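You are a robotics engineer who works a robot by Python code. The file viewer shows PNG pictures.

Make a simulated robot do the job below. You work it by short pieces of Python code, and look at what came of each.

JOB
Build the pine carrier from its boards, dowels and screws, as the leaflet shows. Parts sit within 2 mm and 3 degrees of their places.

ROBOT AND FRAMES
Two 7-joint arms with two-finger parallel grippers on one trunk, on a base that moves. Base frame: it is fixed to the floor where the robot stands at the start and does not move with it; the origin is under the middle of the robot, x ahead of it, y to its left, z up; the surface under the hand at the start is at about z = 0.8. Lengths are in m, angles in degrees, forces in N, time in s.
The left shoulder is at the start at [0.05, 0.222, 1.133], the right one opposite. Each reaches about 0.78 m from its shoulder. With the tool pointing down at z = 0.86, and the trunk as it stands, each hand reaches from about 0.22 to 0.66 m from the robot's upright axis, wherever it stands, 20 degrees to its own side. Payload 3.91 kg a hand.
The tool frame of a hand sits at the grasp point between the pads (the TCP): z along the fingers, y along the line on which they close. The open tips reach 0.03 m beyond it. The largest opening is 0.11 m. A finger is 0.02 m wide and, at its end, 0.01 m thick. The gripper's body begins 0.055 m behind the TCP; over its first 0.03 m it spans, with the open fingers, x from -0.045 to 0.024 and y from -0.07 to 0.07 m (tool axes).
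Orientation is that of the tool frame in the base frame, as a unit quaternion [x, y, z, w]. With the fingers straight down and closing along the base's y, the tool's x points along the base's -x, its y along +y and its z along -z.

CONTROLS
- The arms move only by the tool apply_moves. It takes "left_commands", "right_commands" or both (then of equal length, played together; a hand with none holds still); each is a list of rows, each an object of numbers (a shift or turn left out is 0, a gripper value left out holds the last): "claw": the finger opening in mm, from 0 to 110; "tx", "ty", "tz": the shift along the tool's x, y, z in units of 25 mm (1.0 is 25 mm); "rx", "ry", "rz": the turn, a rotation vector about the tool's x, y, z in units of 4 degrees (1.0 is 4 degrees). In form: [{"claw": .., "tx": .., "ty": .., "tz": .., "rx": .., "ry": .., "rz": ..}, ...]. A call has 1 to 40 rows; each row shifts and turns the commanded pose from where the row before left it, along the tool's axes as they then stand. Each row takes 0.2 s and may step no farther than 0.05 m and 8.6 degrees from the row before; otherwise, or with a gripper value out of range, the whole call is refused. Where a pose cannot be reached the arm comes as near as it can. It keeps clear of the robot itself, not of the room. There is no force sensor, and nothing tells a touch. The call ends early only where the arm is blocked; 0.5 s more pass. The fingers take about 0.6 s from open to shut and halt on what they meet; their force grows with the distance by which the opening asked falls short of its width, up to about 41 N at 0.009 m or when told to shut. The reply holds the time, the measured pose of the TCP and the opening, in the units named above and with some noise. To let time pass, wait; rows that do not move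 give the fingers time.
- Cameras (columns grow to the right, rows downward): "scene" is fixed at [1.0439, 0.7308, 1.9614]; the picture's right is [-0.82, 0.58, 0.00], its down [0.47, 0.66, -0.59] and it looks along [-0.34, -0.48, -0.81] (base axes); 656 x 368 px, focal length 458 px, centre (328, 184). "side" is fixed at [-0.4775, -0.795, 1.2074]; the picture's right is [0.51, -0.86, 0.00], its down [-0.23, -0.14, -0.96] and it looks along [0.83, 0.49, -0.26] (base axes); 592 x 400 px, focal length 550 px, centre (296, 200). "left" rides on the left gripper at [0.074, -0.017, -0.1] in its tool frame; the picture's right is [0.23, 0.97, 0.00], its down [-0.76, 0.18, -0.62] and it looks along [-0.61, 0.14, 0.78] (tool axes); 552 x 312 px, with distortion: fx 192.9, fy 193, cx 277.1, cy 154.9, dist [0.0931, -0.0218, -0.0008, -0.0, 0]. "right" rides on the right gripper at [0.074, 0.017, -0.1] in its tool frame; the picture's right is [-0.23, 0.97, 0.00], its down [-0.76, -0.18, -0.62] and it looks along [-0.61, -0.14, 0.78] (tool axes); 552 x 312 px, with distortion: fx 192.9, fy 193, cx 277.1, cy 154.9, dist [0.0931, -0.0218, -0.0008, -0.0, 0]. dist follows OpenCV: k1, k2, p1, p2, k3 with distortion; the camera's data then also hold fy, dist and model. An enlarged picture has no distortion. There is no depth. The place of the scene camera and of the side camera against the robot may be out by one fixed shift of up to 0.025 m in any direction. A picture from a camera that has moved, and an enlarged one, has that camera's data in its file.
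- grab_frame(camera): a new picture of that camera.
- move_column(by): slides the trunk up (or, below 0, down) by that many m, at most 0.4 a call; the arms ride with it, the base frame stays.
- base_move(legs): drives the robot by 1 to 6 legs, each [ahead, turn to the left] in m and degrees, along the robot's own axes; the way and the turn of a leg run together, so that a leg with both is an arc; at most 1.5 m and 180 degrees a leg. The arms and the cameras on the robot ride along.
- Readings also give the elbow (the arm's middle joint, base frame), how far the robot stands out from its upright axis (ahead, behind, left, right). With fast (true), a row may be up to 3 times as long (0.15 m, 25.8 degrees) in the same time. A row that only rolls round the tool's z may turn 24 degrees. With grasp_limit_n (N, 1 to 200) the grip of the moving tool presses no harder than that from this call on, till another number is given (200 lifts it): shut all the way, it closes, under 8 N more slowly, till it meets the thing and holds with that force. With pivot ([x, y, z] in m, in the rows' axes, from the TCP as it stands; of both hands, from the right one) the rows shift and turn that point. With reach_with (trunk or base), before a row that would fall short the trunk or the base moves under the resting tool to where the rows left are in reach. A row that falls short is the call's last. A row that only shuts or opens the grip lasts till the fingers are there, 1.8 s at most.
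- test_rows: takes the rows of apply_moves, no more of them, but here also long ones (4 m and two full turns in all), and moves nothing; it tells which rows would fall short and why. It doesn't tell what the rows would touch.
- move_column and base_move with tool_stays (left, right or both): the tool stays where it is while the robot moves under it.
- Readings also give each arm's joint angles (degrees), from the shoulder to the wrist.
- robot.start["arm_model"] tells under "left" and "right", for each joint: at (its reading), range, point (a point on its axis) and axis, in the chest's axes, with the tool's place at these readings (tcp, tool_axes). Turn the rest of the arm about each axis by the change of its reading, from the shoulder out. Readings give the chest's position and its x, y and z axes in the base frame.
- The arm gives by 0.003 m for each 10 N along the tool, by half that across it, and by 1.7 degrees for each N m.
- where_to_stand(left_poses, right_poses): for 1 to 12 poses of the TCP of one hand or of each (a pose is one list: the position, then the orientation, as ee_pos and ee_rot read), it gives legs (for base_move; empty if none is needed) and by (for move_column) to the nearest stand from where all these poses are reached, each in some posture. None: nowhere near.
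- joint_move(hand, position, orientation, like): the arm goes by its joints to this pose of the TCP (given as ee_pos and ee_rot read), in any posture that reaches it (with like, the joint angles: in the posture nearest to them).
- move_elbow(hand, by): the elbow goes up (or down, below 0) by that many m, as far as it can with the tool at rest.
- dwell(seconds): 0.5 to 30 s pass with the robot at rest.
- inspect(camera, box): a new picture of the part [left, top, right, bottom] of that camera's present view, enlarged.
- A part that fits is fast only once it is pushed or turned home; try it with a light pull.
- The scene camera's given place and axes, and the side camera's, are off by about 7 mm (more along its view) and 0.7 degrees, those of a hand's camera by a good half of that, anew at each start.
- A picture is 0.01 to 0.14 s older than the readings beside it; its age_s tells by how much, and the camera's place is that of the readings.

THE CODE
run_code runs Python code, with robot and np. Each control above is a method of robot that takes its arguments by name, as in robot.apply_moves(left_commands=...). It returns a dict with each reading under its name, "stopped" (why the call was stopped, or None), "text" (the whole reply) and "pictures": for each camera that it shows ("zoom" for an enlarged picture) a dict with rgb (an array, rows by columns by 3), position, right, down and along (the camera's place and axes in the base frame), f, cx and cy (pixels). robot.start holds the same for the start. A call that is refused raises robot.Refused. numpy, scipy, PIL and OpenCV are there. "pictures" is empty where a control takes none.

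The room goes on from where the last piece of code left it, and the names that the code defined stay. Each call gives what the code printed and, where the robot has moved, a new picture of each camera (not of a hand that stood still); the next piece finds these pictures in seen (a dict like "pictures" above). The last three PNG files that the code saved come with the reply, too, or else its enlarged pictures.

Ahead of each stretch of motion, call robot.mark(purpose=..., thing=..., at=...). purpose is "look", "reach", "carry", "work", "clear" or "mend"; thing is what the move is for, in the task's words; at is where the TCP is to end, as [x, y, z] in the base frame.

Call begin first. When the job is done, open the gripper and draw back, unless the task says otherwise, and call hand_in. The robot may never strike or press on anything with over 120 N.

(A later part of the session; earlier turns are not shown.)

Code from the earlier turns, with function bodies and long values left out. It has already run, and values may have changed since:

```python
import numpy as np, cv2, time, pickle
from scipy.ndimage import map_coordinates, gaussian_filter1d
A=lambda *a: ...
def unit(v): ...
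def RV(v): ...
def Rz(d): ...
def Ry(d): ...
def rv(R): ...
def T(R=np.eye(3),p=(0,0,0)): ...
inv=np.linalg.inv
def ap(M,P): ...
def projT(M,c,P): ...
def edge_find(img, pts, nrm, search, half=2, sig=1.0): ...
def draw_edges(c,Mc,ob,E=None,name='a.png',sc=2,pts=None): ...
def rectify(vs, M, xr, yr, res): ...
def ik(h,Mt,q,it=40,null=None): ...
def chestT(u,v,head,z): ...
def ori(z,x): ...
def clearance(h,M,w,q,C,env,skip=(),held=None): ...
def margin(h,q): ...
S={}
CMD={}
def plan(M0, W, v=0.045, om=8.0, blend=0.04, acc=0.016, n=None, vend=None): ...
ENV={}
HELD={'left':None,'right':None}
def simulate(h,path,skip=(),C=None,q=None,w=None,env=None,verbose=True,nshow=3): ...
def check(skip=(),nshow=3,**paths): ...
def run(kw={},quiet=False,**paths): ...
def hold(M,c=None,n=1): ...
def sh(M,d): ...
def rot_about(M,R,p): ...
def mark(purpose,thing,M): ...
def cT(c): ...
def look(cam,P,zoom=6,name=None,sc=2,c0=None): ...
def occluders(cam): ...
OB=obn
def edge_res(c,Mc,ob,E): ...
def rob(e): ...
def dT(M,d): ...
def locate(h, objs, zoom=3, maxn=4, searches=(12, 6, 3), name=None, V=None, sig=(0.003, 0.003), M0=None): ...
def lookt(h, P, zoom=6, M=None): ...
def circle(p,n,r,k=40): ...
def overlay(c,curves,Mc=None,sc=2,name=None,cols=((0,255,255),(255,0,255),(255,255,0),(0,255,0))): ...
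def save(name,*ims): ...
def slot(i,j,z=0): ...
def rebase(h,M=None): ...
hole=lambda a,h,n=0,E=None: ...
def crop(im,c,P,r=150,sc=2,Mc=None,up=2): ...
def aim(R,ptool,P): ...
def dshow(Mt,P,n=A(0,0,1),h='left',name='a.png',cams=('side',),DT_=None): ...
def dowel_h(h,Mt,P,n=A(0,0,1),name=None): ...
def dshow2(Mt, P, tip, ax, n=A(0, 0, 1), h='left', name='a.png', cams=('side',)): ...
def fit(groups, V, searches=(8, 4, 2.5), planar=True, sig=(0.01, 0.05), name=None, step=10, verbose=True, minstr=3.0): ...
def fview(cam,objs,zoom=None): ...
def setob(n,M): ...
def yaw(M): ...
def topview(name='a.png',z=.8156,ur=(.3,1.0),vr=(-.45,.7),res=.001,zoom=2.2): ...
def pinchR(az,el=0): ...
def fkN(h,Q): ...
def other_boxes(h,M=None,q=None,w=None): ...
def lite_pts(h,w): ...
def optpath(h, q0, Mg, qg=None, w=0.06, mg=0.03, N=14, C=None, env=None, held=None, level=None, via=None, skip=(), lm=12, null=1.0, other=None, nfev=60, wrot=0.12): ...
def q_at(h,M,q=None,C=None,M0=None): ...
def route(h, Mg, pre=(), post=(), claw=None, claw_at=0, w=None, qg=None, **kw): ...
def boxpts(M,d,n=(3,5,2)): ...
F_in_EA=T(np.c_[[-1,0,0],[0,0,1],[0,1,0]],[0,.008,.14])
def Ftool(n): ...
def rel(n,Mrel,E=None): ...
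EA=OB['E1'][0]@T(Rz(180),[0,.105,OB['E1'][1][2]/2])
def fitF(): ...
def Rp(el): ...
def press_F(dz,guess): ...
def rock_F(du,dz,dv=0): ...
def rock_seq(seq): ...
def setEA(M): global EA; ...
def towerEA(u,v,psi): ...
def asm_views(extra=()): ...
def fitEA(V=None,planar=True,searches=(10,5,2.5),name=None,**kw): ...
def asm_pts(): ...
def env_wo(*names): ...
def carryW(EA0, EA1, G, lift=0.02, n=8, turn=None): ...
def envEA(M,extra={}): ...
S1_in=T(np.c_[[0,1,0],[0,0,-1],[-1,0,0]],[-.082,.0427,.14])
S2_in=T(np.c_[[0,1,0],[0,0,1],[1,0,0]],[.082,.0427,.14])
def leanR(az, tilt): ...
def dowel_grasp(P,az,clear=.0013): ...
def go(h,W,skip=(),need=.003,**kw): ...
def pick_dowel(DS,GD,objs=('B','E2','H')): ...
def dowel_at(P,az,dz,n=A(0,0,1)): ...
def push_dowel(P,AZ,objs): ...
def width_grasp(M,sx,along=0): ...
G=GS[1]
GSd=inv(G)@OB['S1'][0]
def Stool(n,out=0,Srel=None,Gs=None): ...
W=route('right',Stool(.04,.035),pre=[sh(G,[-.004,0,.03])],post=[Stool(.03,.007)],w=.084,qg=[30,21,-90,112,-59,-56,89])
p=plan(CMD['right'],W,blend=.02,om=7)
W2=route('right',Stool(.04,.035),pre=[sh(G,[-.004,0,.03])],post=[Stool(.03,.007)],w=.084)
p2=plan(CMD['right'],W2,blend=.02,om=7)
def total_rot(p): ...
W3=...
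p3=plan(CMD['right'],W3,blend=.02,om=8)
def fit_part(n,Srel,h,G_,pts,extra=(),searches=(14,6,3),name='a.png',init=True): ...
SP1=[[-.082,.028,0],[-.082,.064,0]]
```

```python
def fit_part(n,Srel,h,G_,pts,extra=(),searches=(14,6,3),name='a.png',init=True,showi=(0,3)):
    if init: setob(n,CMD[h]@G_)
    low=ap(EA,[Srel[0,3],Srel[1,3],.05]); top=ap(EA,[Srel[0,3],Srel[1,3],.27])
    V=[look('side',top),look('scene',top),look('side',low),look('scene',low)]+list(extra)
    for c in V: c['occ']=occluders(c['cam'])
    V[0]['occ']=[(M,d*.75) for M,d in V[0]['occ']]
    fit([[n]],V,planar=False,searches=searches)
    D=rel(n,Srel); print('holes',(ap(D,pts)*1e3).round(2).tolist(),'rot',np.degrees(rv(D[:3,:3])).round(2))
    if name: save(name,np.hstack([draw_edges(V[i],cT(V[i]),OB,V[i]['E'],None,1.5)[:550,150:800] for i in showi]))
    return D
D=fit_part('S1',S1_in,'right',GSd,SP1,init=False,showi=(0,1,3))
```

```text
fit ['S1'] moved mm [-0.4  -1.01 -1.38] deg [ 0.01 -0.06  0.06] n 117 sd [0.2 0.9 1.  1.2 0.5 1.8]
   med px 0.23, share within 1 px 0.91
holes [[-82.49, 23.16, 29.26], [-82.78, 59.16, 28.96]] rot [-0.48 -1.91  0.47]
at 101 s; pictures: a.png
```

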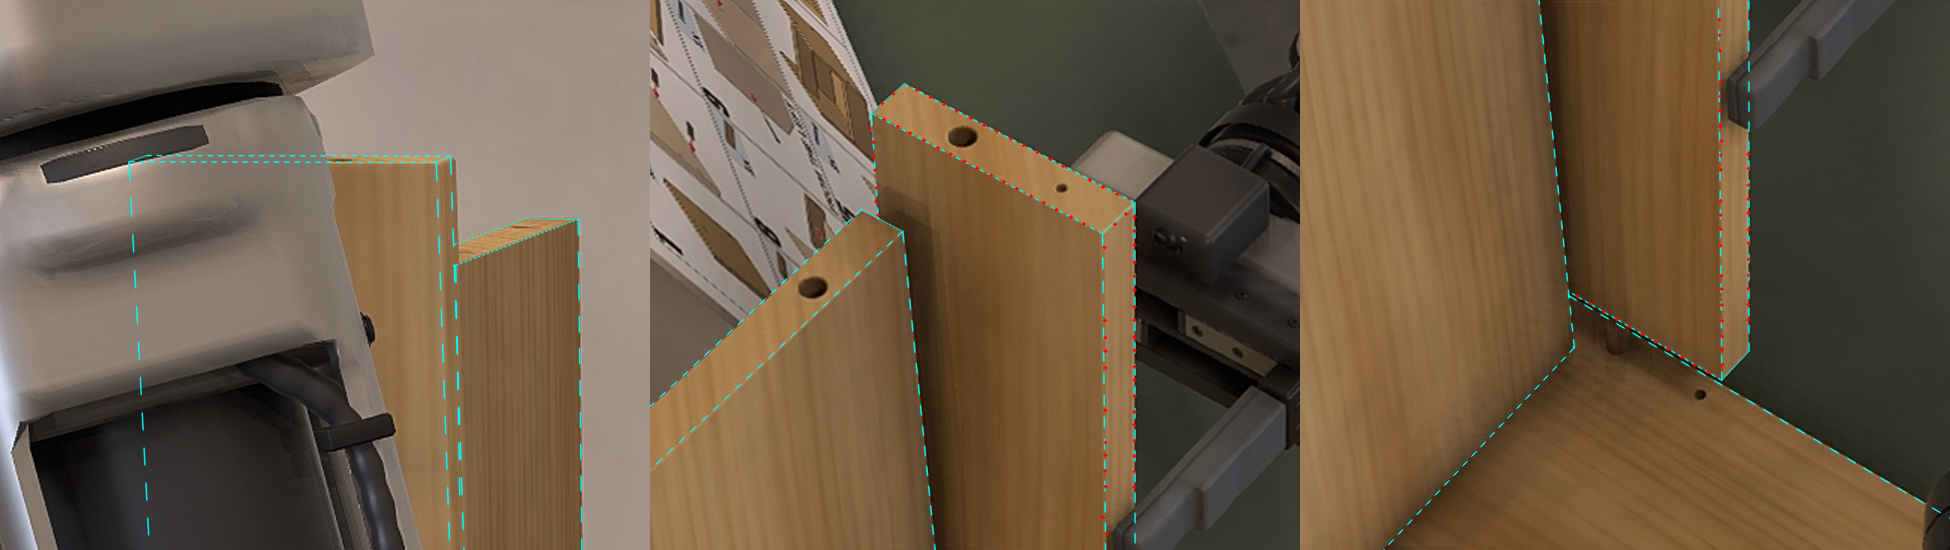

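```python
def fit_part(n,Srel,h,G_,pts,extra=(),searches=(14,6,3),name='a.png',init=True,showi=(0,3),lowside=True):
    if init: setob(n,CMD[h]@G_)
    low=ap(EA,[Srel[0,3],Srel[1,3],.05]); top=ap(EA,[Srel[0,3],Srel[1,3],.27])
    V=[look('side',top),look('scene',top),look('side',low),look('scene',low)]+list(extra)
    for c in V: c['occ']=occluders(c['cam'])
    V[0]['occ']=[]
    fit([[n]],V,planar=False,searches=searches)
    D=rel(n,Srel); print('holes',(ap(D,pts)*1e3).round(2).tolist(),'rot',np.degrees(rv(D[:3,:3])).round(2),[sum(len(e[2]) for e in c['E']) for c in V])
    if name: save(name,np.hstack([draw_edges(V[i],cT(V[i]),OB,V[i]['E'],None,1.5)[:550,150:800] for i in showi]))
    return D
D=fit_part('S1',S1_in,'right',GSd,SP1,init=False,searches=(5,3),name=None)
GSd=inv(CMD['right'])@OB['S1'][0]
run(right=plan(CMD['right'],[Stool(.0235,.0007)],acc=.004))
D=fit_part('S1',S1_in,'right',GSd,SP1,searches=(8,4,2.5))
```

```text
fit ['S1'] moved mm [-0.62 -2.12 -2.59] deg [ 0.16 -0.03 -0.06] n 168 sd [0.1 0.1 0.2 0.6 0.4 1.8]
   med px 0.27, share within 1 px 0.89
holes [[-83.94, 22.07, 26.65], [-84.2, 58.07, 26.42]] rot [-0.36 -2.02  0.41] [48, 78, 0, 42]
right joints allow a turn about the tool's z of : [10.0, -310.0]
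right [0.5676 0.1359 0.9839] w 84.8 q [  6.  16. -65. 115. -56. -36.  65.] err mm [ 1.4 -1.4  0.6] deg [0.22 0.07 0.06]
chest [0.2135 0.0524 1.2346] head -0.22 t 102.3
fit ['S1'] moved mm [-1.12 -0.95 -0.71] deg [ 0.37  0.03 -0.31] n 158 sd [0.1 0.1 0.2 0.5 0.3 1.5]
   med px 0.17, share within 1 px 0.92
holes [[-83.77, 28.64, 22.71], [-83.58, 64.64, 22.91]] rot [ 0.31 -0.19 -0.31] [51, 63, 0, 44]
at 102 s; pictures: scene, right, side, a.png
```

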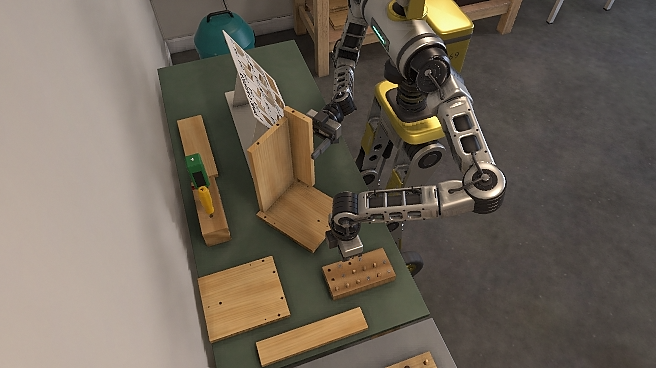

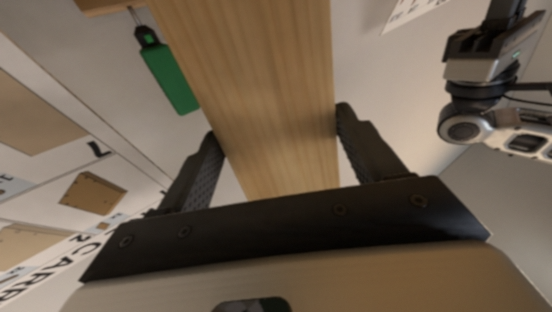

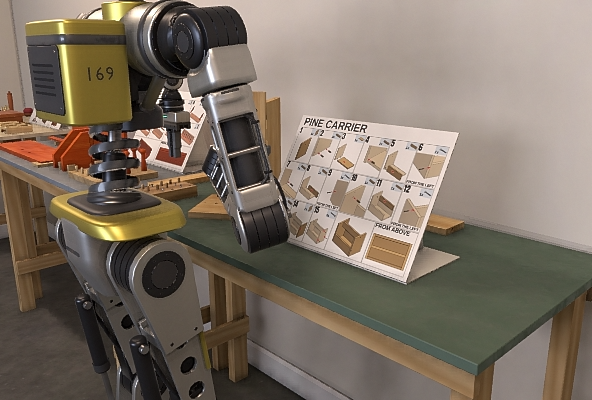

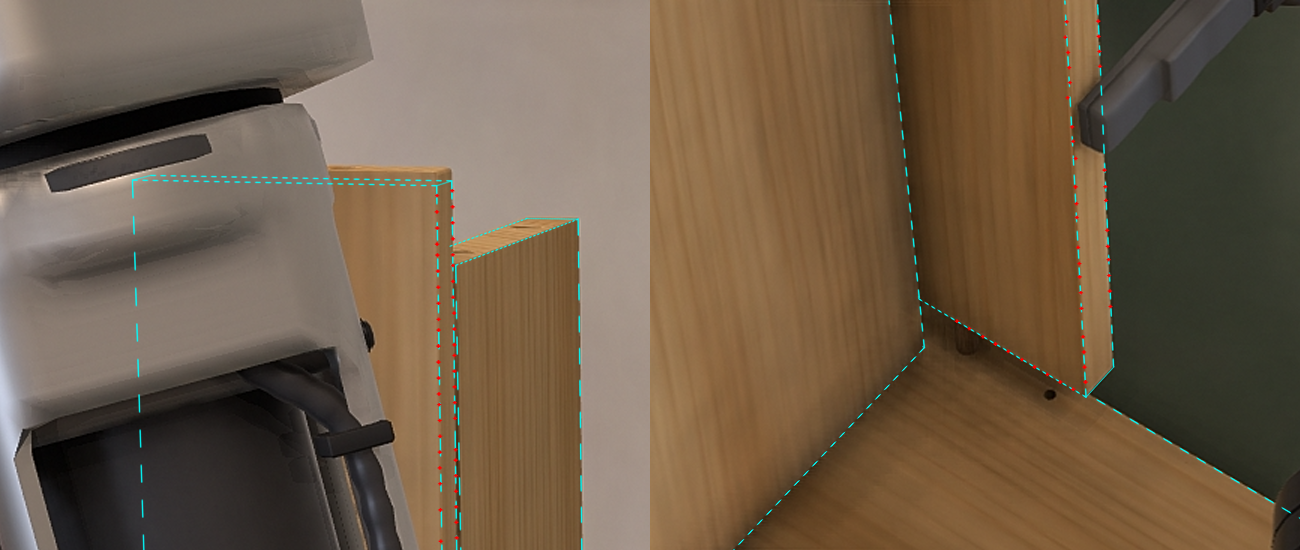

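```python
src=open('/workdir/lib2.py').read()
src=src.replace("""            # skip where the neighbouring parallel edge is too near
""","""            near=np.zeros(len(uv),bool); sil=min(f1,f2)<0
""").replace("k&=(sep>search+2.5)|(sep<0.3)","near|=(sep<search+2.5)&(sep>0.3)")
src=src.replace("""            if not k.any(): continue
            Pl,P,uv,nr=Pl[k],P[k],uv[k],nr[k]
            k=~occluded(o,P,boxes)
            if not k.any(): continue
            Pl,P,uv,nr=Pl[k],P[k],uv[k],nr[k]
            s,st=edge_find(img,uv,nr,search); q=uv+nr*s[:,None]
""","""            if not sil: k&=~near
            if not k.any(): continue
            Pl,P,uv,nr,near=Pl[k],P[k],uv[k],nr[k],near[k]
            k=~occluded(o,P,boxes)
            if not k.any(): continue
            Pl,P,uv,nr,near=Pl[k],P[k],uv[k],nr[k],near[k]
            s,st=edge_find(img,uv,nr,search)
            if near.any():
                if 'chroma' not in c:
                    f_=img.astype(np.float32); c['chroma']=np.repeat(((f_[...,0]-f_[...,2])/(f_.sum(2)+30)*200)[...,None],3,2)
                s2,st2=edge_find(c['chroma'],uv,nr,search); s=np.where(near,s2,s); st=np.where(near,np.where(st2>7,st2,0),st)
            q=uv+nr*s[:,None]
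""").replace("if max(f1,f2)<0.05: continue","if max(f1,f2)<0.02: continue")
open('/workdir/lib2.py','w').write(src); exec(src)
setob('S1',sh(OB['S1'][0],[.0008,.0028,.0033]))
D=fit_part('S1',S1_in,'right',GSd,SP1,searches=(6,4,2.5),init=False)
top=ap(EA,[-.06,.02,.27]); V=[look('side',top),look('scene',top),look('scene',hole(0,0.02,.05))]
keepF=OB['F']; fit([['F']],V,planar=False,searches=(4,2.5),sig=(.002,.003)); D2=rel('F',F_in_EA); print(ap(D2,[[-.07,.008,.28]])*1e3); OB['F']=keepF; setEA(EA)
im=draw_edges(V[0],cT(V[0]),OB,None,None,4); save('b.png',crop(im,V[0],ap(EA,[-.08,.01,.29]),350,4,up=1))
```

```text
fit ['S1'] moved mm [-0.79 -2.8  -3.28] deg [-0.01 -0.   -0.  ] n 159 sd [0.1 0.1 0.2 0.5 0.3 1.5]
   med px 0.15, share within 1 px 0.90
holes [[-83.78, 28.61, 22.73], [-83.59, 64.6, 22.93]] rot [ 0.31 -0.18 -0.31] [47, 69, 0, 43]
fit ['F'] moved mm [-0.36 -0.16 -0.12] deg [-0.23 -0.04  0.15] n 218 sd [0.  0.1 0.  0.3 0.3 0.4]
   med px 0.21, share within 1 px 0.88
[[-70.1413   8.4136 280.002 ]]
at 102 s; pictures: a.png, b.png
```

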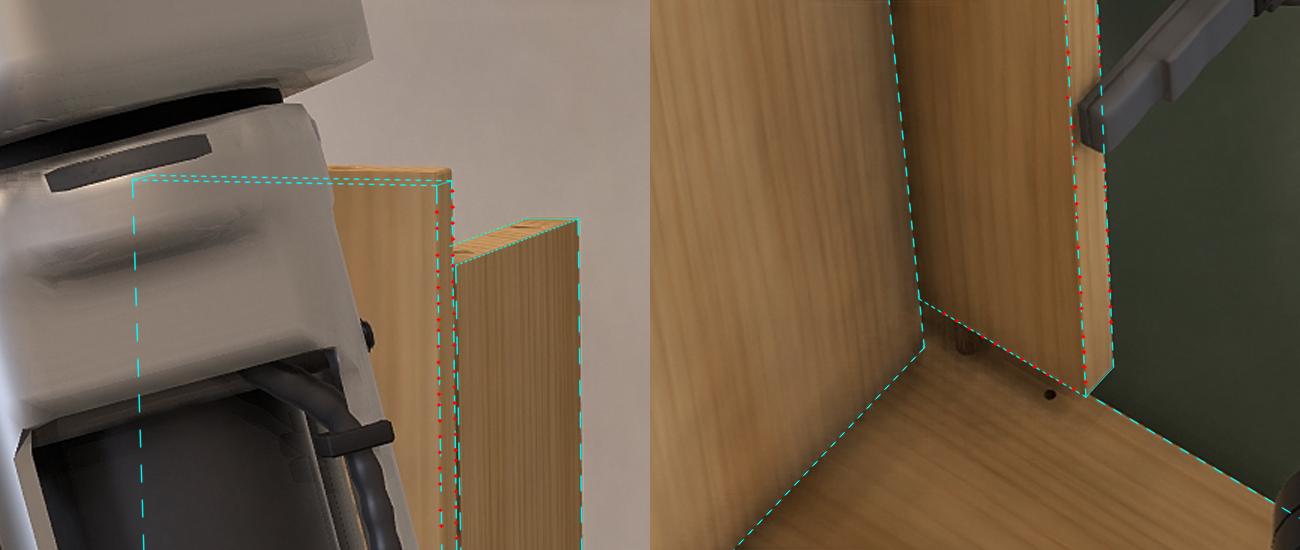

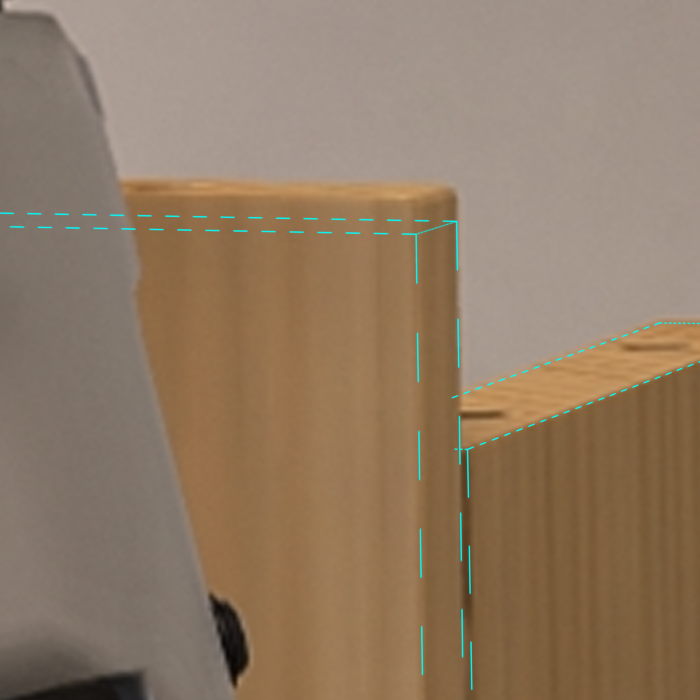

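```python
lib11=r'''
def find_circle(c,P,n,r0,Mc=None,span=.003,dr=.0008,show=False):
    # centre of a round hole (or disc) near P in the plane with normal n
    Mc=Mc if Mc is not None else (c['M'] if 'M' in c else cT(c)); R=ori(n,[.31,.2,.93] if abs(unit(n)[2])<.8 else [1,0,0]); F=T(R,P); res=.00005; L=r0+span+.002
    im=rectify([(Mc,c)],F,(-L,L),(-L,L),res).astype(np.float32); g=np.log(cv2.GaussianBlur(im,(0,0),3)+12).mean(2)
    gx=cv2.Sobel(g,cv2.CV_32F,1,0); gy=cv2.Sobel(g,cv2.CV_32F,0,1); a=np.linspace(0,2*np.pi,64,endpoint=False); ca,sa=np.cos(a),np.sin(a)
    def score(X,Y,r):
        x=(X[:,None]+r*ca+L)/res; y=(L-Y[:,None]-r*sa)/res
        v=map_coordinates(gx,[y,x],order=1)*ca-map_coordinates(gy,[y,x],order=1)*sa
        return (np.sign(v)*np.sqrt(np.abs(v))).mean(1)
    best=(-9,0,0,r0); st=.0002
    for rng,st,rs in ((span,.0002,np.arange(r0-dr,r0+dr+1e-6,.0002)),(.0003,.00004,None)):
        g1=np.arange(-rng,rng+1e-9,st); X,Y=[v.ravel() for v in np.meshgrid(g1+best[1],g1+best[2])]
        for r in (rs if rs is not None else best[3]+np.arange(-.0002,.00021,.00005)):
            s=score(X,Y,r); i=s.argmax()
            if s[i]>best[0]: best=(s[i],X[i],Y[i],r)
    return ap(F,[best[1],best[2],0]),best[3],best[0]
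def top_offset(c,pts,up=A(0,0,1),search=14):
    # how far above the model points the wood's outline lies (m), by colour
    Mc=cT(c) if 'M' not in c else c['M']; uv=projT(Mc,c,pts); d=projT(Mc,c,pts+up*.001)-uv; k=np.linalg.norm(d,axis=1); f_=c['rgb'].astype(np.float32)
    ch=np.repeat(((f_[...,0]-f_[...,2])/(f_.sum(2)+30)*200)[...,None],3,2); s,st=edge_find(ch,uv,d/k[:,None],search); return (s/k*.001)[st>5]
'''
open('/workdir/lib11.py','w').write(lib11); exec(lib11)
for n in ('S1','S2'): OB[n]=(OB[n][0],A(.0845,.28,.0157))
S1_in[1,3]=.0425; S2_in[1,3]=.0425
def top_meas(n,Srel,hpts,showname='a.png'):
    D=rel(n,Srel); ED=EA@D; a0=Srel[0,3]
    top=ap(ED,[a0,Srel[1,3],.28]); zs,zc=look('side',top),look('scene',top); far=np.sign((cT(zs)[:3,3]-top)@ED[:3,0])*-1
    o=top_offset(zs,ap(ED,[[a0+far*.007,Srel[1,3]+t,.28] for t in np.linspace(-.036,.036,25)*OB[n][1][:2].min()/.0845])); dz=np.median(o)
    print('top edge offset mm %.2f (n=%d, spread %.2f)'%(dz*1e3,len(o),np.median(np.abs(o-dz))*1e3)); out=[]; cur=[]
    for (a,h,_),r in zip(hpts,(.0044,.0018)):
        P,rr,sc=find_circle(zc,ap(ED,[a,h,.28+dz]),[0,0,1],r,span=.004,dr=.0005); Pb=ap(inv(EA),P-ED[:3,2]*.28); out.append(Pb); cur.append(circle(P,[0,0,1],rr,16))
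        print('  top hole',(ap(inv(EA),P)*1e3).round(2),'-> bottom',(Pb*1e3).round(2),'r %.2f score %.2f'%(rr*1e3,sc))
    if showname: save(showname,crop(overlay(zc,cur,sc=3),zc,top,250,3,up=1))
    return out
D=fit_part('S1',S1_in,'right',GSd,SP1,searches=(6,4,2.5),init=False,name=None)
top_meas('S1',S1_in,SP1);
```

```text
fit ['S1'] moved mm [0.6  1.18 1.79] deg [-0.08  0.04 -0.05] n 164 sd [0.1 0.1 0.2 0.5 0.3 1.4]
   med px 0.17, share within 1 px 0.91
holes [[-82.81, 29.33, 24.53], [-82.58, 65.33, 24.7]] rot [ 0.27 -0.11 -0.36] [50, 68, 0, 46]
top edge offset mm 1.73 (n=11, spread 0.10)
  top hole [-81.99  29.35 306.26] -> bottom [-81.46  30.65  26.27] r 4.05 score 0.73
  top hole [-81.83  65.25 306.43] -> bottom [-81.3   66.55  26.44] r 1.45 score 0.71
at 102 s; pictures: a.png
```

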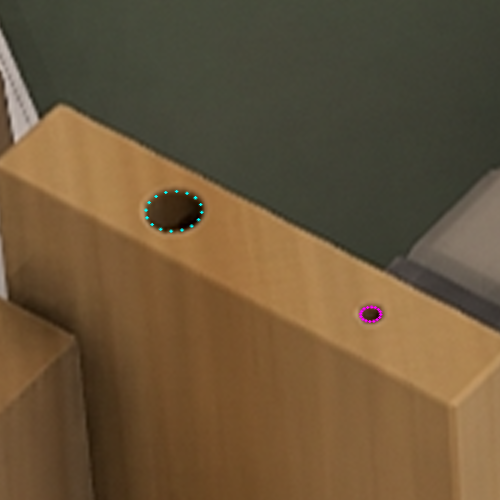

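```python
for n in ('S1','S2'): OB[n]=(OB[n][0],A(.085,.28,.0157))
D=rel('S1',S1_in); dd=A(-.08146,.03065,.02627)-ap(D,SP1[0]); setob('S1',sh(OB['S1'][0],EA[:3,:3]@dd))
GSd=inv(CMD['right'])@OB['S1'][0]
run(right=plan(CMD['right'],[Stool(.0225,.0002)],acc=.003),quiet=True)
D=fit_part('S1',S1_in,'right',GSd,SP1,searches=(6,4,2.5),name=None)
o=top_meas('S1',S1_in,SP1)
```

```text
right joints allow a turn about the tool's z of : [10.0, -310.0]
fit ['S1'] moved mm [ 0.53 -0.81 -0.97] deg [-0.37  0.04  0.14] n 164 sd [0.  0.1 0.1 0.5 0.3 1.1]
   med px 0.18, share within 1 px 0.93
holes [[-82.79, 26.34, 21.61], [-82.88, 62.34, 21.43]] rot [-0.28  0.24  0.14] [53, 67, 0, 44]
top edge offset mm 0.04 (n=9, spread 0.06)
  top hole [-81.53  28.29 301.64] -> bottom [-82.72  26.9   21.65] r 4.15 score 0.85
  top hole [-81.5   64.4  301.46] -> bottom [-82.68  63.01  21.47] r 1.35 score 0.89
at 103 s; pictures: scene, right, side, a.png
```

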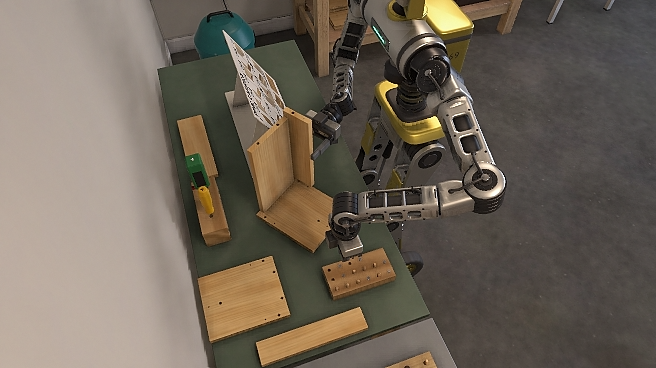

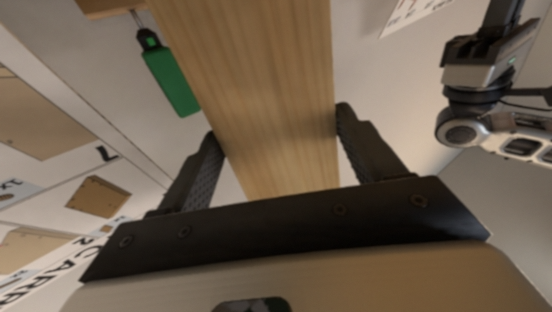

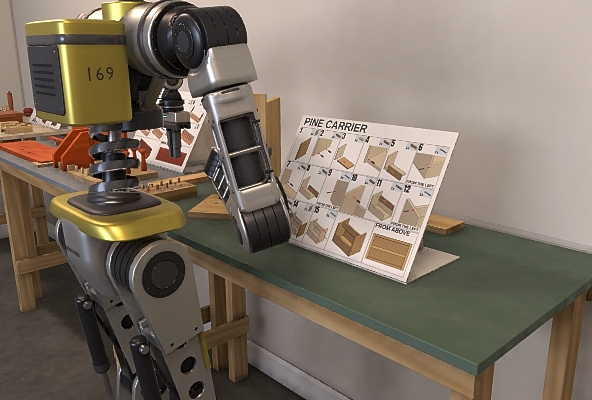

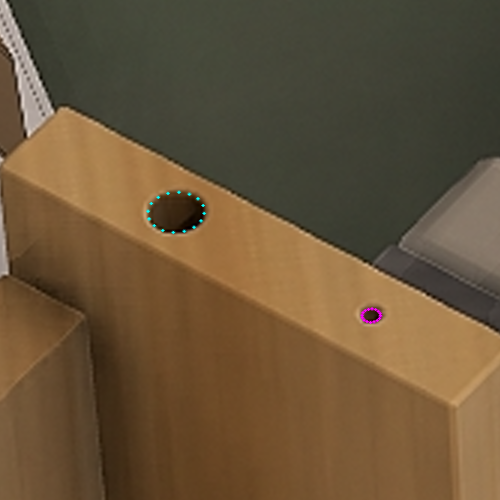

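```python
S1_in[1,3]=.042; S2_in[1,3]=.042
M1=sh(CMD['right'],EA[:3,:3]@A(.0004,.0009,-.001)); M2=sh(M1,[0,0,-.0165]); r0=S['right'][:3,3]-CMD['right'][:3,3]
mark('work','side board',M2)
run(right=hold(M1)+plan(M1,[M2],v=.003,acc=.003))
print('lag',(S['right'][:3,3]-M2[:3,3]-r0)*1e3)
setob('S1',EA@T(p=[0,0,.0041+(S['right'][2,3]-M2[2,3]-r0[2])])@S1_in)
D=fit_part('S1',S1_in,'right',GSd,SP1,searches=(8,4,2.5),init=False,name='b.png')
o=top_meas('S1',S1_in,SP1,None)
```

```text
right joints allow a turn about the tool's z of : [0.0, -310.0]
right [0.5676 0.1361 0.9701] w 84.8 q [  5.  16. -65. 112. -61. -34.  70.] err mm [ 0.8 -0.1  8.1] deg [ 0.38 -0.72  0.05]
chest [0.2132 0.051  1.2336] head -0.22 t 104.8
lag [-0.5323  1.2195  7.5   ]
fit ['S1'] moved mm [-0.95  0.73  0.58] deg [-0.31 -0.2   0.13] n 153 sd [0.  0.1 0.1 0.5 0.3 1.2]
   med px 0.21, share within 1 px 0.93
holes [[-82.37, 28.25, 12.28], [-82.45, 64.25, 12.04]] rot [-0.37  0.02  0.13] [48, 61, 0, 44]
top edge offset mm 0.09 (n=10, spread 0.05)
  top hole [-82.21  30.17 292.36] -> bottom [-82.31  28.37  12.37] r 4.05 score 0.76
  top hole [-82.24  66.17 292.13] -> bottom [-82.33  64.38  12.14] r 1.45 score 0.74
at 105 s; pictures: scene, right, side, b.png
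```

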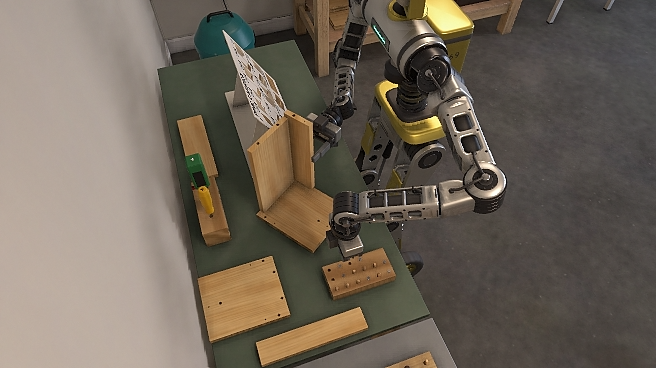

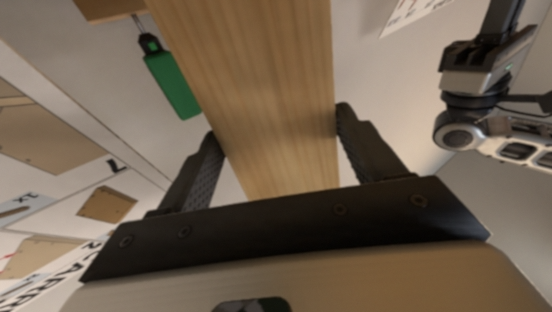

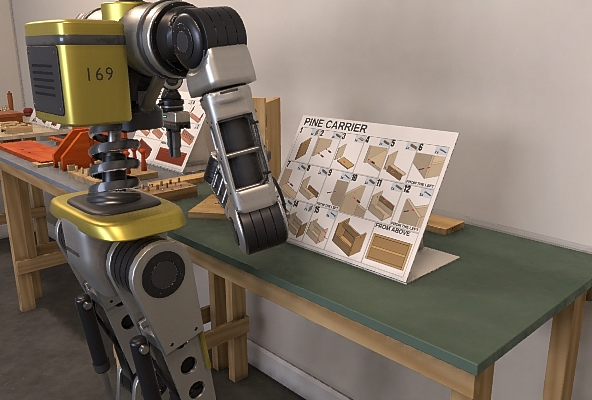

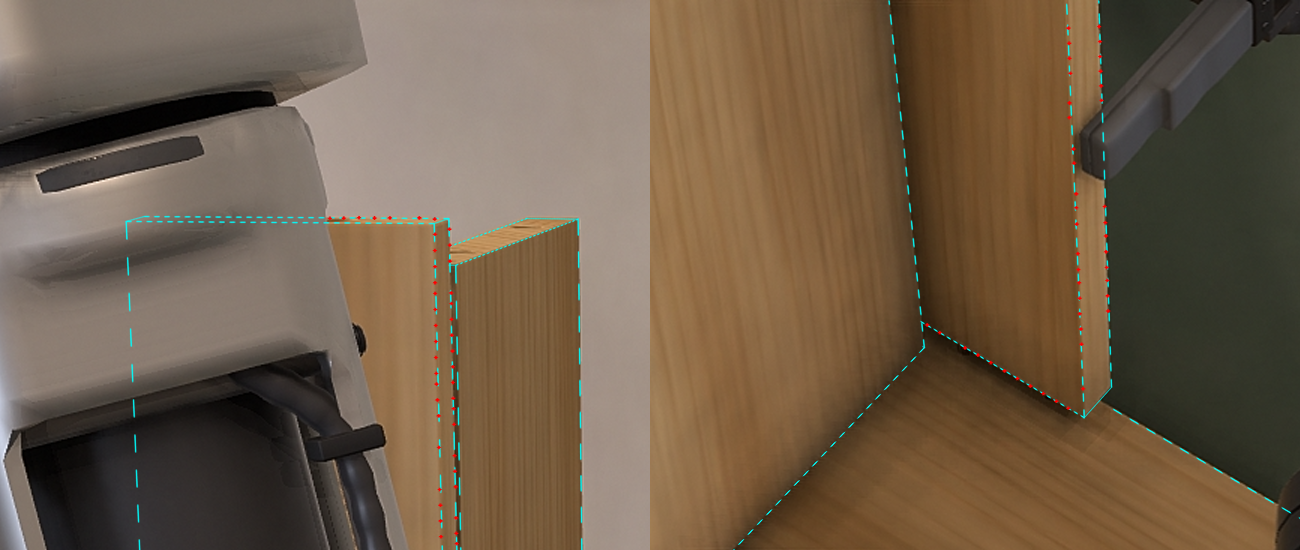

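```python
M3=sh(CMD['right'],[0,0,.0068])
mark('clear','side board',M3)
run(right=plan(CMD['right'],[M3],acc=.005)+hold(M3,104),quiet=True)
HELD['right']=None; ENV['S1']=OB['S1']
CMD['right']=sh(CMD['right'],[0,0,0])
TS=EA@T(ori([0,0,-1],[0,1,0]),[-.082,.036,.2923-.055+.010])
W=route('right',sh(TS,[0,0,.085]),pre=[sh(M3,-M3[:3,2]*.03)],post=[TS],w=.07,claw=40,claw_at=5,qg=[91,-1,-90,86,-89,91,-38],mg=.025)
p=plan(CMD['right'],W,blend=.02); check(right=p,nshow=6); print(total_rot(p))
```

```text
right joints allow a turn about the tool's z of : [10.0, -310.0]
optpath right costs [0.056] len 0.34 q end [102.  -2. -83.  82. -79.  98. -39.]
right 36 rows; ik err 0.0 mm; limit margin (18, 6, 32); q end [ 93.  -1. -90.  86. -87.  90. -38.] clear [(6, 'tip', 'S1', 0), (9, 'finger', 'F', 34), (10, 'body', 'S1', 35), (10, 'tip', 'F', 33), (25, 'cam', 'S1', 15), (29, 'finger', 'sheet', 0)]
arm gap (0.187, 'wrist', 'cam', 35)
test_rows: every row is in reach 
249.02650150200472
at 106 s; pictures: scene, right, side
```

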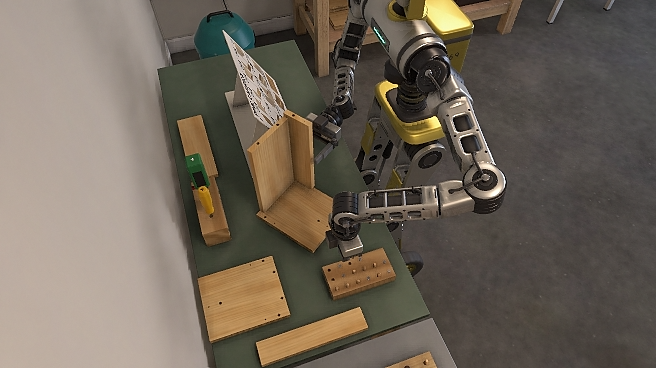

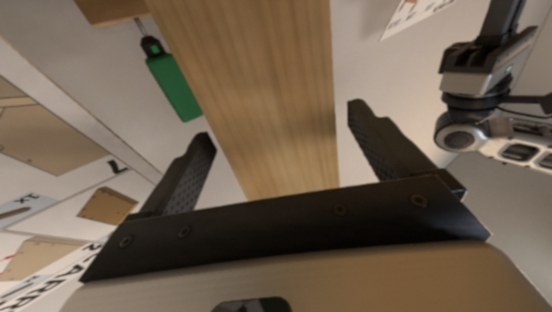

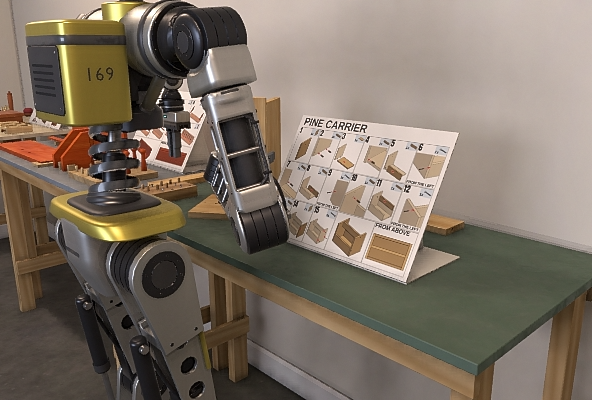

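```python
TSL=EA@T(ori([0,0,-1],[0,1,0]),[-.082,.036,.2923-.055+.010])
# right hand: pinch on the floor's top end, turn, tip
A0=-.02
GFl=T(ori([0,0,-1],[-1,0,0]),[A0,.008,.28-.047])
TF=EA@GFl
def tip_path(tw,sg,angs):
    # tip about End A's outer side edge at a=sg*.09
    piv=ap(tw,[sg*.09,0,-.0156]); return [rot_about(tw,RV(tw[:3,1]*sg*np.radians(a)),piv) for a in angs]
envF=env_wo('S1'); envF['S1']=(EA@S1_in,OB['S1'][1])
q1=q_at('right',sh(M3,-M3[:3,2]*.03))
for qg in ([95,-8,-97,65,-82,86,-142],[95,-8,-97,65,98,-86,38]):
    W=optpath('right',q1,sh(TF,[0,0,.085]),qg,w=.06,env=envF,mg=.025)
    p=plan(CMD['right'],[sh(M3,-M3[:3,2]*.03)]+W+[TF],blend=.02); Q,L=simulate('right',p,env=envF); print('rot',total_rot(p))
    for psi in (80,92):
        tw=towerEA(.53,.325,psi); W2=carryW(EA,tw,inv(GFl),lift=.015,turn=psi-215.1)+[tw@GFl]
        p2=plan(TF,W2,blend=.015); Q2,L=simulate('right',p2,q=Q[-1],env=env_wo('E1','F','S1','d1'),w=.016)
        p3=plan(W2[-1],[m@GFl for m in tip_path(tw,1,range(10,91,10))],blend=.01,om=6); Q3,L=simulate('right',p3,q=Q2[-1],env=env_wo('E1','F','S1','d1'),w=.016)
```

```text
optpath right costs [0.102] len 0.59 q end [ 101.   -8.  -87.   62.  -81.   96. -144.]
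right 45 rows; ik err 0.0 mm; limit margin (15, 2, 41); q end [  92.   -7.  -92.   66.  -87.   89. -142.] clear [(5, 'tip', 'S1', 0), (8, 'body', 'F', 44), (16, 'body', 'S1', 23)]
rot 320.52683672657855
right 20 rows; ik err 129.1 mm; limit margin (1, 2, 19); q end [101. -22. -99.  80. -79.  70.  35.] clear [(57, 'body', 'sheet', 0), (103, 'body', 'chest', 14), (105, 'wrist', 'chest', 15)]
right 17 rows; ik err 119.4 mm; limit margin (0, 2, 3); q end [  11.   59.  -87.  119. -163.  -29.   -1.] clear [(2, 'body', 'chest', 8), (16, 'body', 'waist', 13), (17, 'flange', 'chest', 9)]
right 18 rows; ik err 95.0 mm; limit margin (3, 2, 17); q end [101. -20. -96.  89. -81.  66.  16.] clear [(57, 'body', 'sheet', 0), (92, 'wrist', 'chest', 16), (96, 'body', 'chest', 13)]
right 17 rows; ik err 82.0 mm; limit margin (3, 4, 10); q end [  57.   54. -124.  108. -155.  -44.    9.] clear [(48, 'body', 'chest', 3), (55, 'box', 'bench', 16), (59, 'body', 'sheet', 16)]
optpath right costs [0.027] len 0.34 q end [100.  -8. -86.  62.  98. -97.  36.]
right 20 rows; ik err 0.0 mm; limit margin (12, 4, 4); q end [ 93.  -7. -93.  66.  95. -88.  37.] clear [(3, 'tip', 'S1', 5), (8, 'body', 'F', 19), (10, 'tip', 'sheet', 4)]
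rot 102.85733907389579
right 20 rows; ik err 139.2 mm; limit margin (1, 2, 19); q end [ 122.  -22. -113.   83.  145.  -49.  170.] clear [(57, 'body', 'sheet', 0), (103, 'body', 'chest', 14), (108, 'elbow', 'head', 18)]
right 17 rows; ik err 128.8 mm; limit margin (1, 2, 8); q end [  49.   51. -132.  119.   56.   43.  148.] clear [(2, 'body', 'chest', 8), (16, 'body', 'waist', 13), (17, 'flange', 'chest', 9)]
right 18 rows; ik err 119.5 mm; limit margin (2, 7, 13); q end [ 114.  -20. -106.   83.  128.  -57.  170.] clear [(57, 'body', 'sheet', 0), (96, 'body', 'chest', 13), (124, 'elbow', 'head', 15)]
right 17 rows; ik err 108.3 mm; limit margin (0, 3, 9); q end [  61.   49. -135.  113.   48.   44.  163.] clear [(42, 'elbow', 'head', 4), (48, 'body', 'chest', 3), (55, 'box', 'bench', 16)]
at 106 s; pictures: none, as the robot has not moved
```

```python
q_top=Q[-1]
for (u,v,psi) in ((.54,.19,90),(.55,.19,100),(.56,.20,110)):
    tw=towerEA(u,v,psi); W2=carryW(EA,tw,inv(GFl),lift=.015,turn=psi-215.1)+[tw@GFl]
    print((u,v,psi))
    p2=plan(TF,W2,blend=.015); HELD['right']=ap(inv(GFl),np.vstack([asm_pts(),boxpts(S1_in,OB['S1'][1])]))
    Q2,L=simulate('right',p2,q=q_top,env=env_wo('E1','F','S1','d1'),w=.016,skip=(('held','bench'),))
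    p3=plan(W2[-1],[m@GFl for m in tip_path(tw,1,range(10,91,10))],blend=.01,om=6); Q3,L=simulate('right',p3,q=Q2[-1],env=env_wo('E1','F','S1','d1'),w=.016,skip=(('held','bench'),))
HELD['right']=None
```

```text
(0.54, 0.19, 90)
right 18 rows; ik err 36.7 mm; limit margin (0, 2, 14); q end [ 142.  -23. -119.  100.  154.  -43.  168.] clear [(22, 'held', 'sheet', 11), (29, 'held', 'plate', 11), (51, 'elbow', 'head', 16)]
right 17 rows; ik err 33.5 mm; limit margin (0, 2, 0); q end [ -6.  68. -46. 100. 163. -65.  43.] clear [(22, 'held', 'sheet', 16), (26, 'held', 'plate', 16), (29, 'elbow', 'head', 1)]
(0.55, 0.19, 100)
right 17 rows; ik err 20.4 mm; limit margin (2, 2, 16); q end [ 138.  -21. -117.  101.  144.  -46.  166.] clear [(17, 'held', 'sheet', 11), (24, 'held', 'plate', 11), (53, 'held', 'E2', 5)]
right 17 rows; ik err 0.0 mm; limit margin (0, 2, 0); q end [ 27.  62. -70.  83. 163. -78.  50.] clear [(-5, 'wrist', 'sheet', 16), (-2, 'body', 'sheet', 15), (6, 'body', 'gusset', 16)]
(0.56, 0.2, 110)
right 16 rows; ik err 0.0 mm; limit margin (1, 7, 14); q end [ 126.  -19. -111.  100.  124.  -57.  171.] clear [(18, 'held', 'sheet', 12), (24, 'held', 'plate', 12), (52, 'held', 'E2', 6)]
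right 17 rows; ik err 0.0 mm; limit margin (0, 5, 16); q end [ 47.  46. -84.  59. 164. -93.  53.] clear [(-53, 'flange', 'gusset', 16), (-45, 'body', 'gusset', 14), (-44, 'wrist', 'sheet', 14)]
at 106 s; pictures: none, as the robot has not moved
```

```python
lib12=r'''
def EA_from(psi,tilt,sg,hand,G,gap=0.0):
    # assembly turned to psi and tipped by tilt about its edge a=sg*.09, hand (G in EA) over the point `hand`, lowest edge `gap` over the bench
    R=Rz(psi+180)@Ry(sg*tilt); M=T(R); h=ap(M,G[:3,3]); low=min(ap(M,[sg*.09,0,-.0156])[2],ap(M,[sg*.09,0,0])[2])
    return T(R,[hand[0]-h[0],hand[1]-h[1],.7998+gap-low])
def keypath(K,sg,G,n=4):
    # K: rows (psi, tilt, hand u, hand v, gap)
    K=A(K); out=[]
    for a,b in zip(K[:-1],K[1:]):
        for f in np.linspace(0,1,n+1)[1:]:
            k=a+(b-a)*f; out.append(EA_from(k[0],k[1],sg,k[2:4],G,k[4]))
    return out
def quick(h,Ms,q,C,env,held,w=.016):
    Ci=inv(C); mm=99; cl=9; em=0; what=None
    for M in Ms:
        q,e=ik(h,Ci@M,q,12); em=max(em,e); mm=min(mm,margin(h,q).min())
        c=clearance(h,M,w,q,C,env,(('held','bench'),),held)[0]
        if c[0]<cl: cl,what=c[0],c
        if e>.003: return -1,q,what
    return min(mm/500,cl),q,(round(mm),what)
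'''
open('/workdir/lib12.py','w').write(lib12); exec(lib12)
heldA=ap(inv(GFl),np.vstack([asm_pts(),boxpts(S1_in,OB['S1'][1])])); e0=env_wo('E1','F','S1','d1')
rng=np.random.default_rng(1); h0=TF[:2,3]; t0=time.time()
for head in (-0.2,14):
    Cc=chestT(.213,.052,head,1.2346); qs=ik('right',inv(Cc)@TF,q_top)[0]; bestk=(-9,)
    mu=A(150,.60,.17, 115,25,.54,.12, 95,55,.48,.0, 85,.44,-.10); sd=A(15,.03,.03, 15,10,.03,.04, 12,10,.03,.04, 8,.02,.04)
    for it in range(110):
        x=mu+sd*rng.normal(size=len(mu))*(0 if it==0 else 1 if it<50 else .4)
        K=[(215.1,0,h0[0],h0[1],.01),(x[0],0,x[1],x[2],.01),(x[3],x[4],x[5],x[6],.002),(x[7],x[8],x[9],x[10],0),(x[11],90,x[12],x[13],0)]
        s,q,what=quick('right',[m@GFl for m in keypath(K,1,GFl,5)],qs,Cc,e0,heldA)
        if s>bestk[0]: bestk=(s,K,np.degrees(q).round(),what); mu=x
    print(head,bestk[0],bestk[2:],'\n',A(bestk[1]).round(3),time.time()-t0)
```

```text
-0.2 0.0153 (array([ 17.,  61., -72., 106., 153., -60.,  50.]), (11, (0.0153, 'held', 'sheet'))) 
 [[215.1     0.      0.66    0.155   0.01 ]
 [160.827   0.      0.637   0.123   0.01 ]
 [ 94.194  64.239   0.562   0.15    0.002]
 [103.823  57.591   0.523   0.003   0.   ]
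 [107.731  90.      0.4    -0.059   0.   ]] 13.909924030303955
14 0.017545966006525384 (array([-31.,  46., -35., 119., 136., -38.,  50.]), (9, (0.0176, 'body', 'pelvis'))) 
 [[215.1     0.      0.66    0.155   0.01 ]
 [174.883   0.      0.571   0.213   0.01 ]
 [121.99   37.547   0.565   0.037   0.002]
 [ 94.429  84.028   0.468  -0.082   0.   ]
 [ 94.219  90.      0.374   0.043   0.   ]] 26.2231547832489
at 106 s; pictures: none, as the robot has not moved
```

View /workdir

```text
220M	/workdir
4.0K	/workdir/lib1.py
4.0K	/workdir/lib10.py
4.0K	/workdir/lib11.py
4.0K	/workdir/lib12.py
4.0K	/workdir/lib2.py
8.0K	/workdir/lib3.py
8.0K	/workdir/lib4.py
4.0K	/workdir/lib5.py
4.0K	/workdir/lib6.py
4.0K	/workdir/lib7.py
4.0K	/workdir/lib8.py
8.0K	/workdir/lib9.py
4.0K	/workdir/pics
220M	/workdir/runs
220M	/workdir/runs/start0
```

View /workdir/lib2.py

```text
     1	
     2	def woody(img,uv):
     3	    c=np.stack([map_coordinates(img[:,:,k].astype(np.float32),[uv[:,1],uv[:,0]],order=1,mode='nearest') for k in range(3)],-1)
     4	    return (c[:,0]>c[:,2]*1.55)&(c[:,0]>c[:,1]*1.12)&(c[:,0]>45), c
     5	def collect_edges(c,Mc,ob,search,step=14,names=None,occ=(),minstr=3.0,skip_bottom=True):
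     6	    # edge points of boxes: list of (name, local point in -.5...5, pixel, normal)
     7	    out=[]; img=c['rgb']; h,w=img.shape[:2]; o=Mc[:3,3]; boxes=list(ob.values())+list(occ)
     8	    for n,(M,d) in ob.items():
     9	        if names is not None and n not in names: continue
    10	        for p0,p1,n1,n2 in BE:
    11	            P0,P1=ap(M,p0*d),ap(M,p1*d); mid=(P0+P1)/2; vd=unit(o-mid)
    12	            f1,f2=vd@M[:3,:3]@n1,vd@M[:3,:3]@n2
    13	            if max(f1,f2)<0.02: continue
    14	            if skip_bottom and max(P0[2],P1[2])<ZT+0.003: continue
    15	            t=np.linspace(0,1,200)[:,None]; Pl=p0+(p1-p0)*t; P=ap(M,Pl*d)
    16	            k=((P-o)@Mc[:3,2])>0.03
    17	            if k.sum()<5: continue
    18	            Pl,P,t=Pl[k],P[k],t[k,0]
    19	            uv=projT(Mc,c,P); tg=np.gradient(uv,axis=0); ln=np.linalg.norm(tg,axis=1); cum=np.cumsum(ln); tg/=ln[:,None]; nr=np.c_[-tg[:,1],tg[:,0]]
    20	            k=(cum>search+4)&(cum<cum[-1]-search-4)&(np.diff(np.floor(cum/step),prepend=-1)>0)
    21	            m=search+5; k&=(uv[:,0]>m)&(uv[:,0]<w-m)&(uv[:,1]>m)&(uv[:,1]<h-m)
    22	            near=np.zeros(len(uv),bool); sil=min(f1,f2)<0
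    23	            for nn,ff in ((n1,f1),(n2,f2)):
    24	                if ff>0:
    25	                    other=n2 if nn is n1 else n1
    26	                    sep=np.abs(((projT(Mc,c,ap(M,(Pl-other)*d))-uv)*nr).sum(1)); near|=(sep<search+2.5)&(sep>0.3)
    27	            if not sil: k&=~near
    28	            if not k.any(): continue
    29	            Pl,P,uv,nr,near=Pl[k],P[k],uv[k],nr[k],near[k]
    30	            k=~occluded(o,P,boxes)
    31	            if not k.any(): continue
    32	            Pl,P,uv,nr,near=Pl[k],P[k],uv[k],nr[k],near[k]
    33	            s,st=edge_find(img,uv,nr,search)
    34	            if near.any():
    35	                if 'chroma' not in c:
    36	                    f_=img.astype(np.float32); c['chroma']=np.repeat(((f_[...,0]-f_[...,2])/(f_.sum(2)+30)*200)[...,None],3,2)
    37	                s2,st2=edge_find(c['chroma'],uv,nr,search); s=np.where(near,s2,s); st=np.where(near,np.where(st2>7,st2,0),st)
    38	            q=uv+nr*s[:,None]
    39	            wa,_=woody(img,q+nr*3); wb,_=woody(img,q-nr*3)
    40	            k=(st>minstr)&((wa&wb) if min(f1,f2)>0.05 else (wa|wb))
    41	            if k.sum()>=2: out.append((n,Pl[k],q[k],nr[k]))
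    42	    return out
    43	def draw_edges(c,Mc,ob,E=None,name='a.png',sc=2,pts=None):
    44	    im=cv2.resize(c['rgb'],None,fx=sc,fy=sc,interpolation=cv2.INTER_CUBIC); o=Mc[:3,3]; boxes=list(ob.values())
    45	    S=lambda p:(int(round(((p[0]+.5)*sc-.5)*16)),int(round(((p[1]+.5)*sc-.5)*16)))
    46	    for n,(M,d) in ob.items():
    47	        for p0,p1,n1,n2 in BE:
    48	            P=ap(M,(p0+(p1-p0)*np.linspace(0,1,60)[:,None])*d); k=~occluded(o,P,boxes)&(((P-o)@Mc[:3,2])>0.03)
    49	            uv=projT(Mc,c,P)
    50	            for i in range(0,59):
    51	                if k[i] and k[i+1] and np.abs(uv[i:i+2]).max()<5000 and i%2==0: cv2.line(im,S(uv[i]),S(uv[i+1]),(0,255,255),1,cv2.LINE_AA,4)
    52	    for e in (E or []):
    53	        for q in e[2]: cv2.circle(im,S(q),20,(255,0,0),-1,cv2.LINE_AA,4)
    54	    if pts is not None:
    55	        for q in projT(Mc,c,pts):
    56	            if np.abs(q).max()<5000: cv2.circle(im,S(q),28,(255,0,255),-1,cv2.LINE_AA,4)
    57	    if name: Image.fromarray(im).save(name)
    58	    return im
    59	
```

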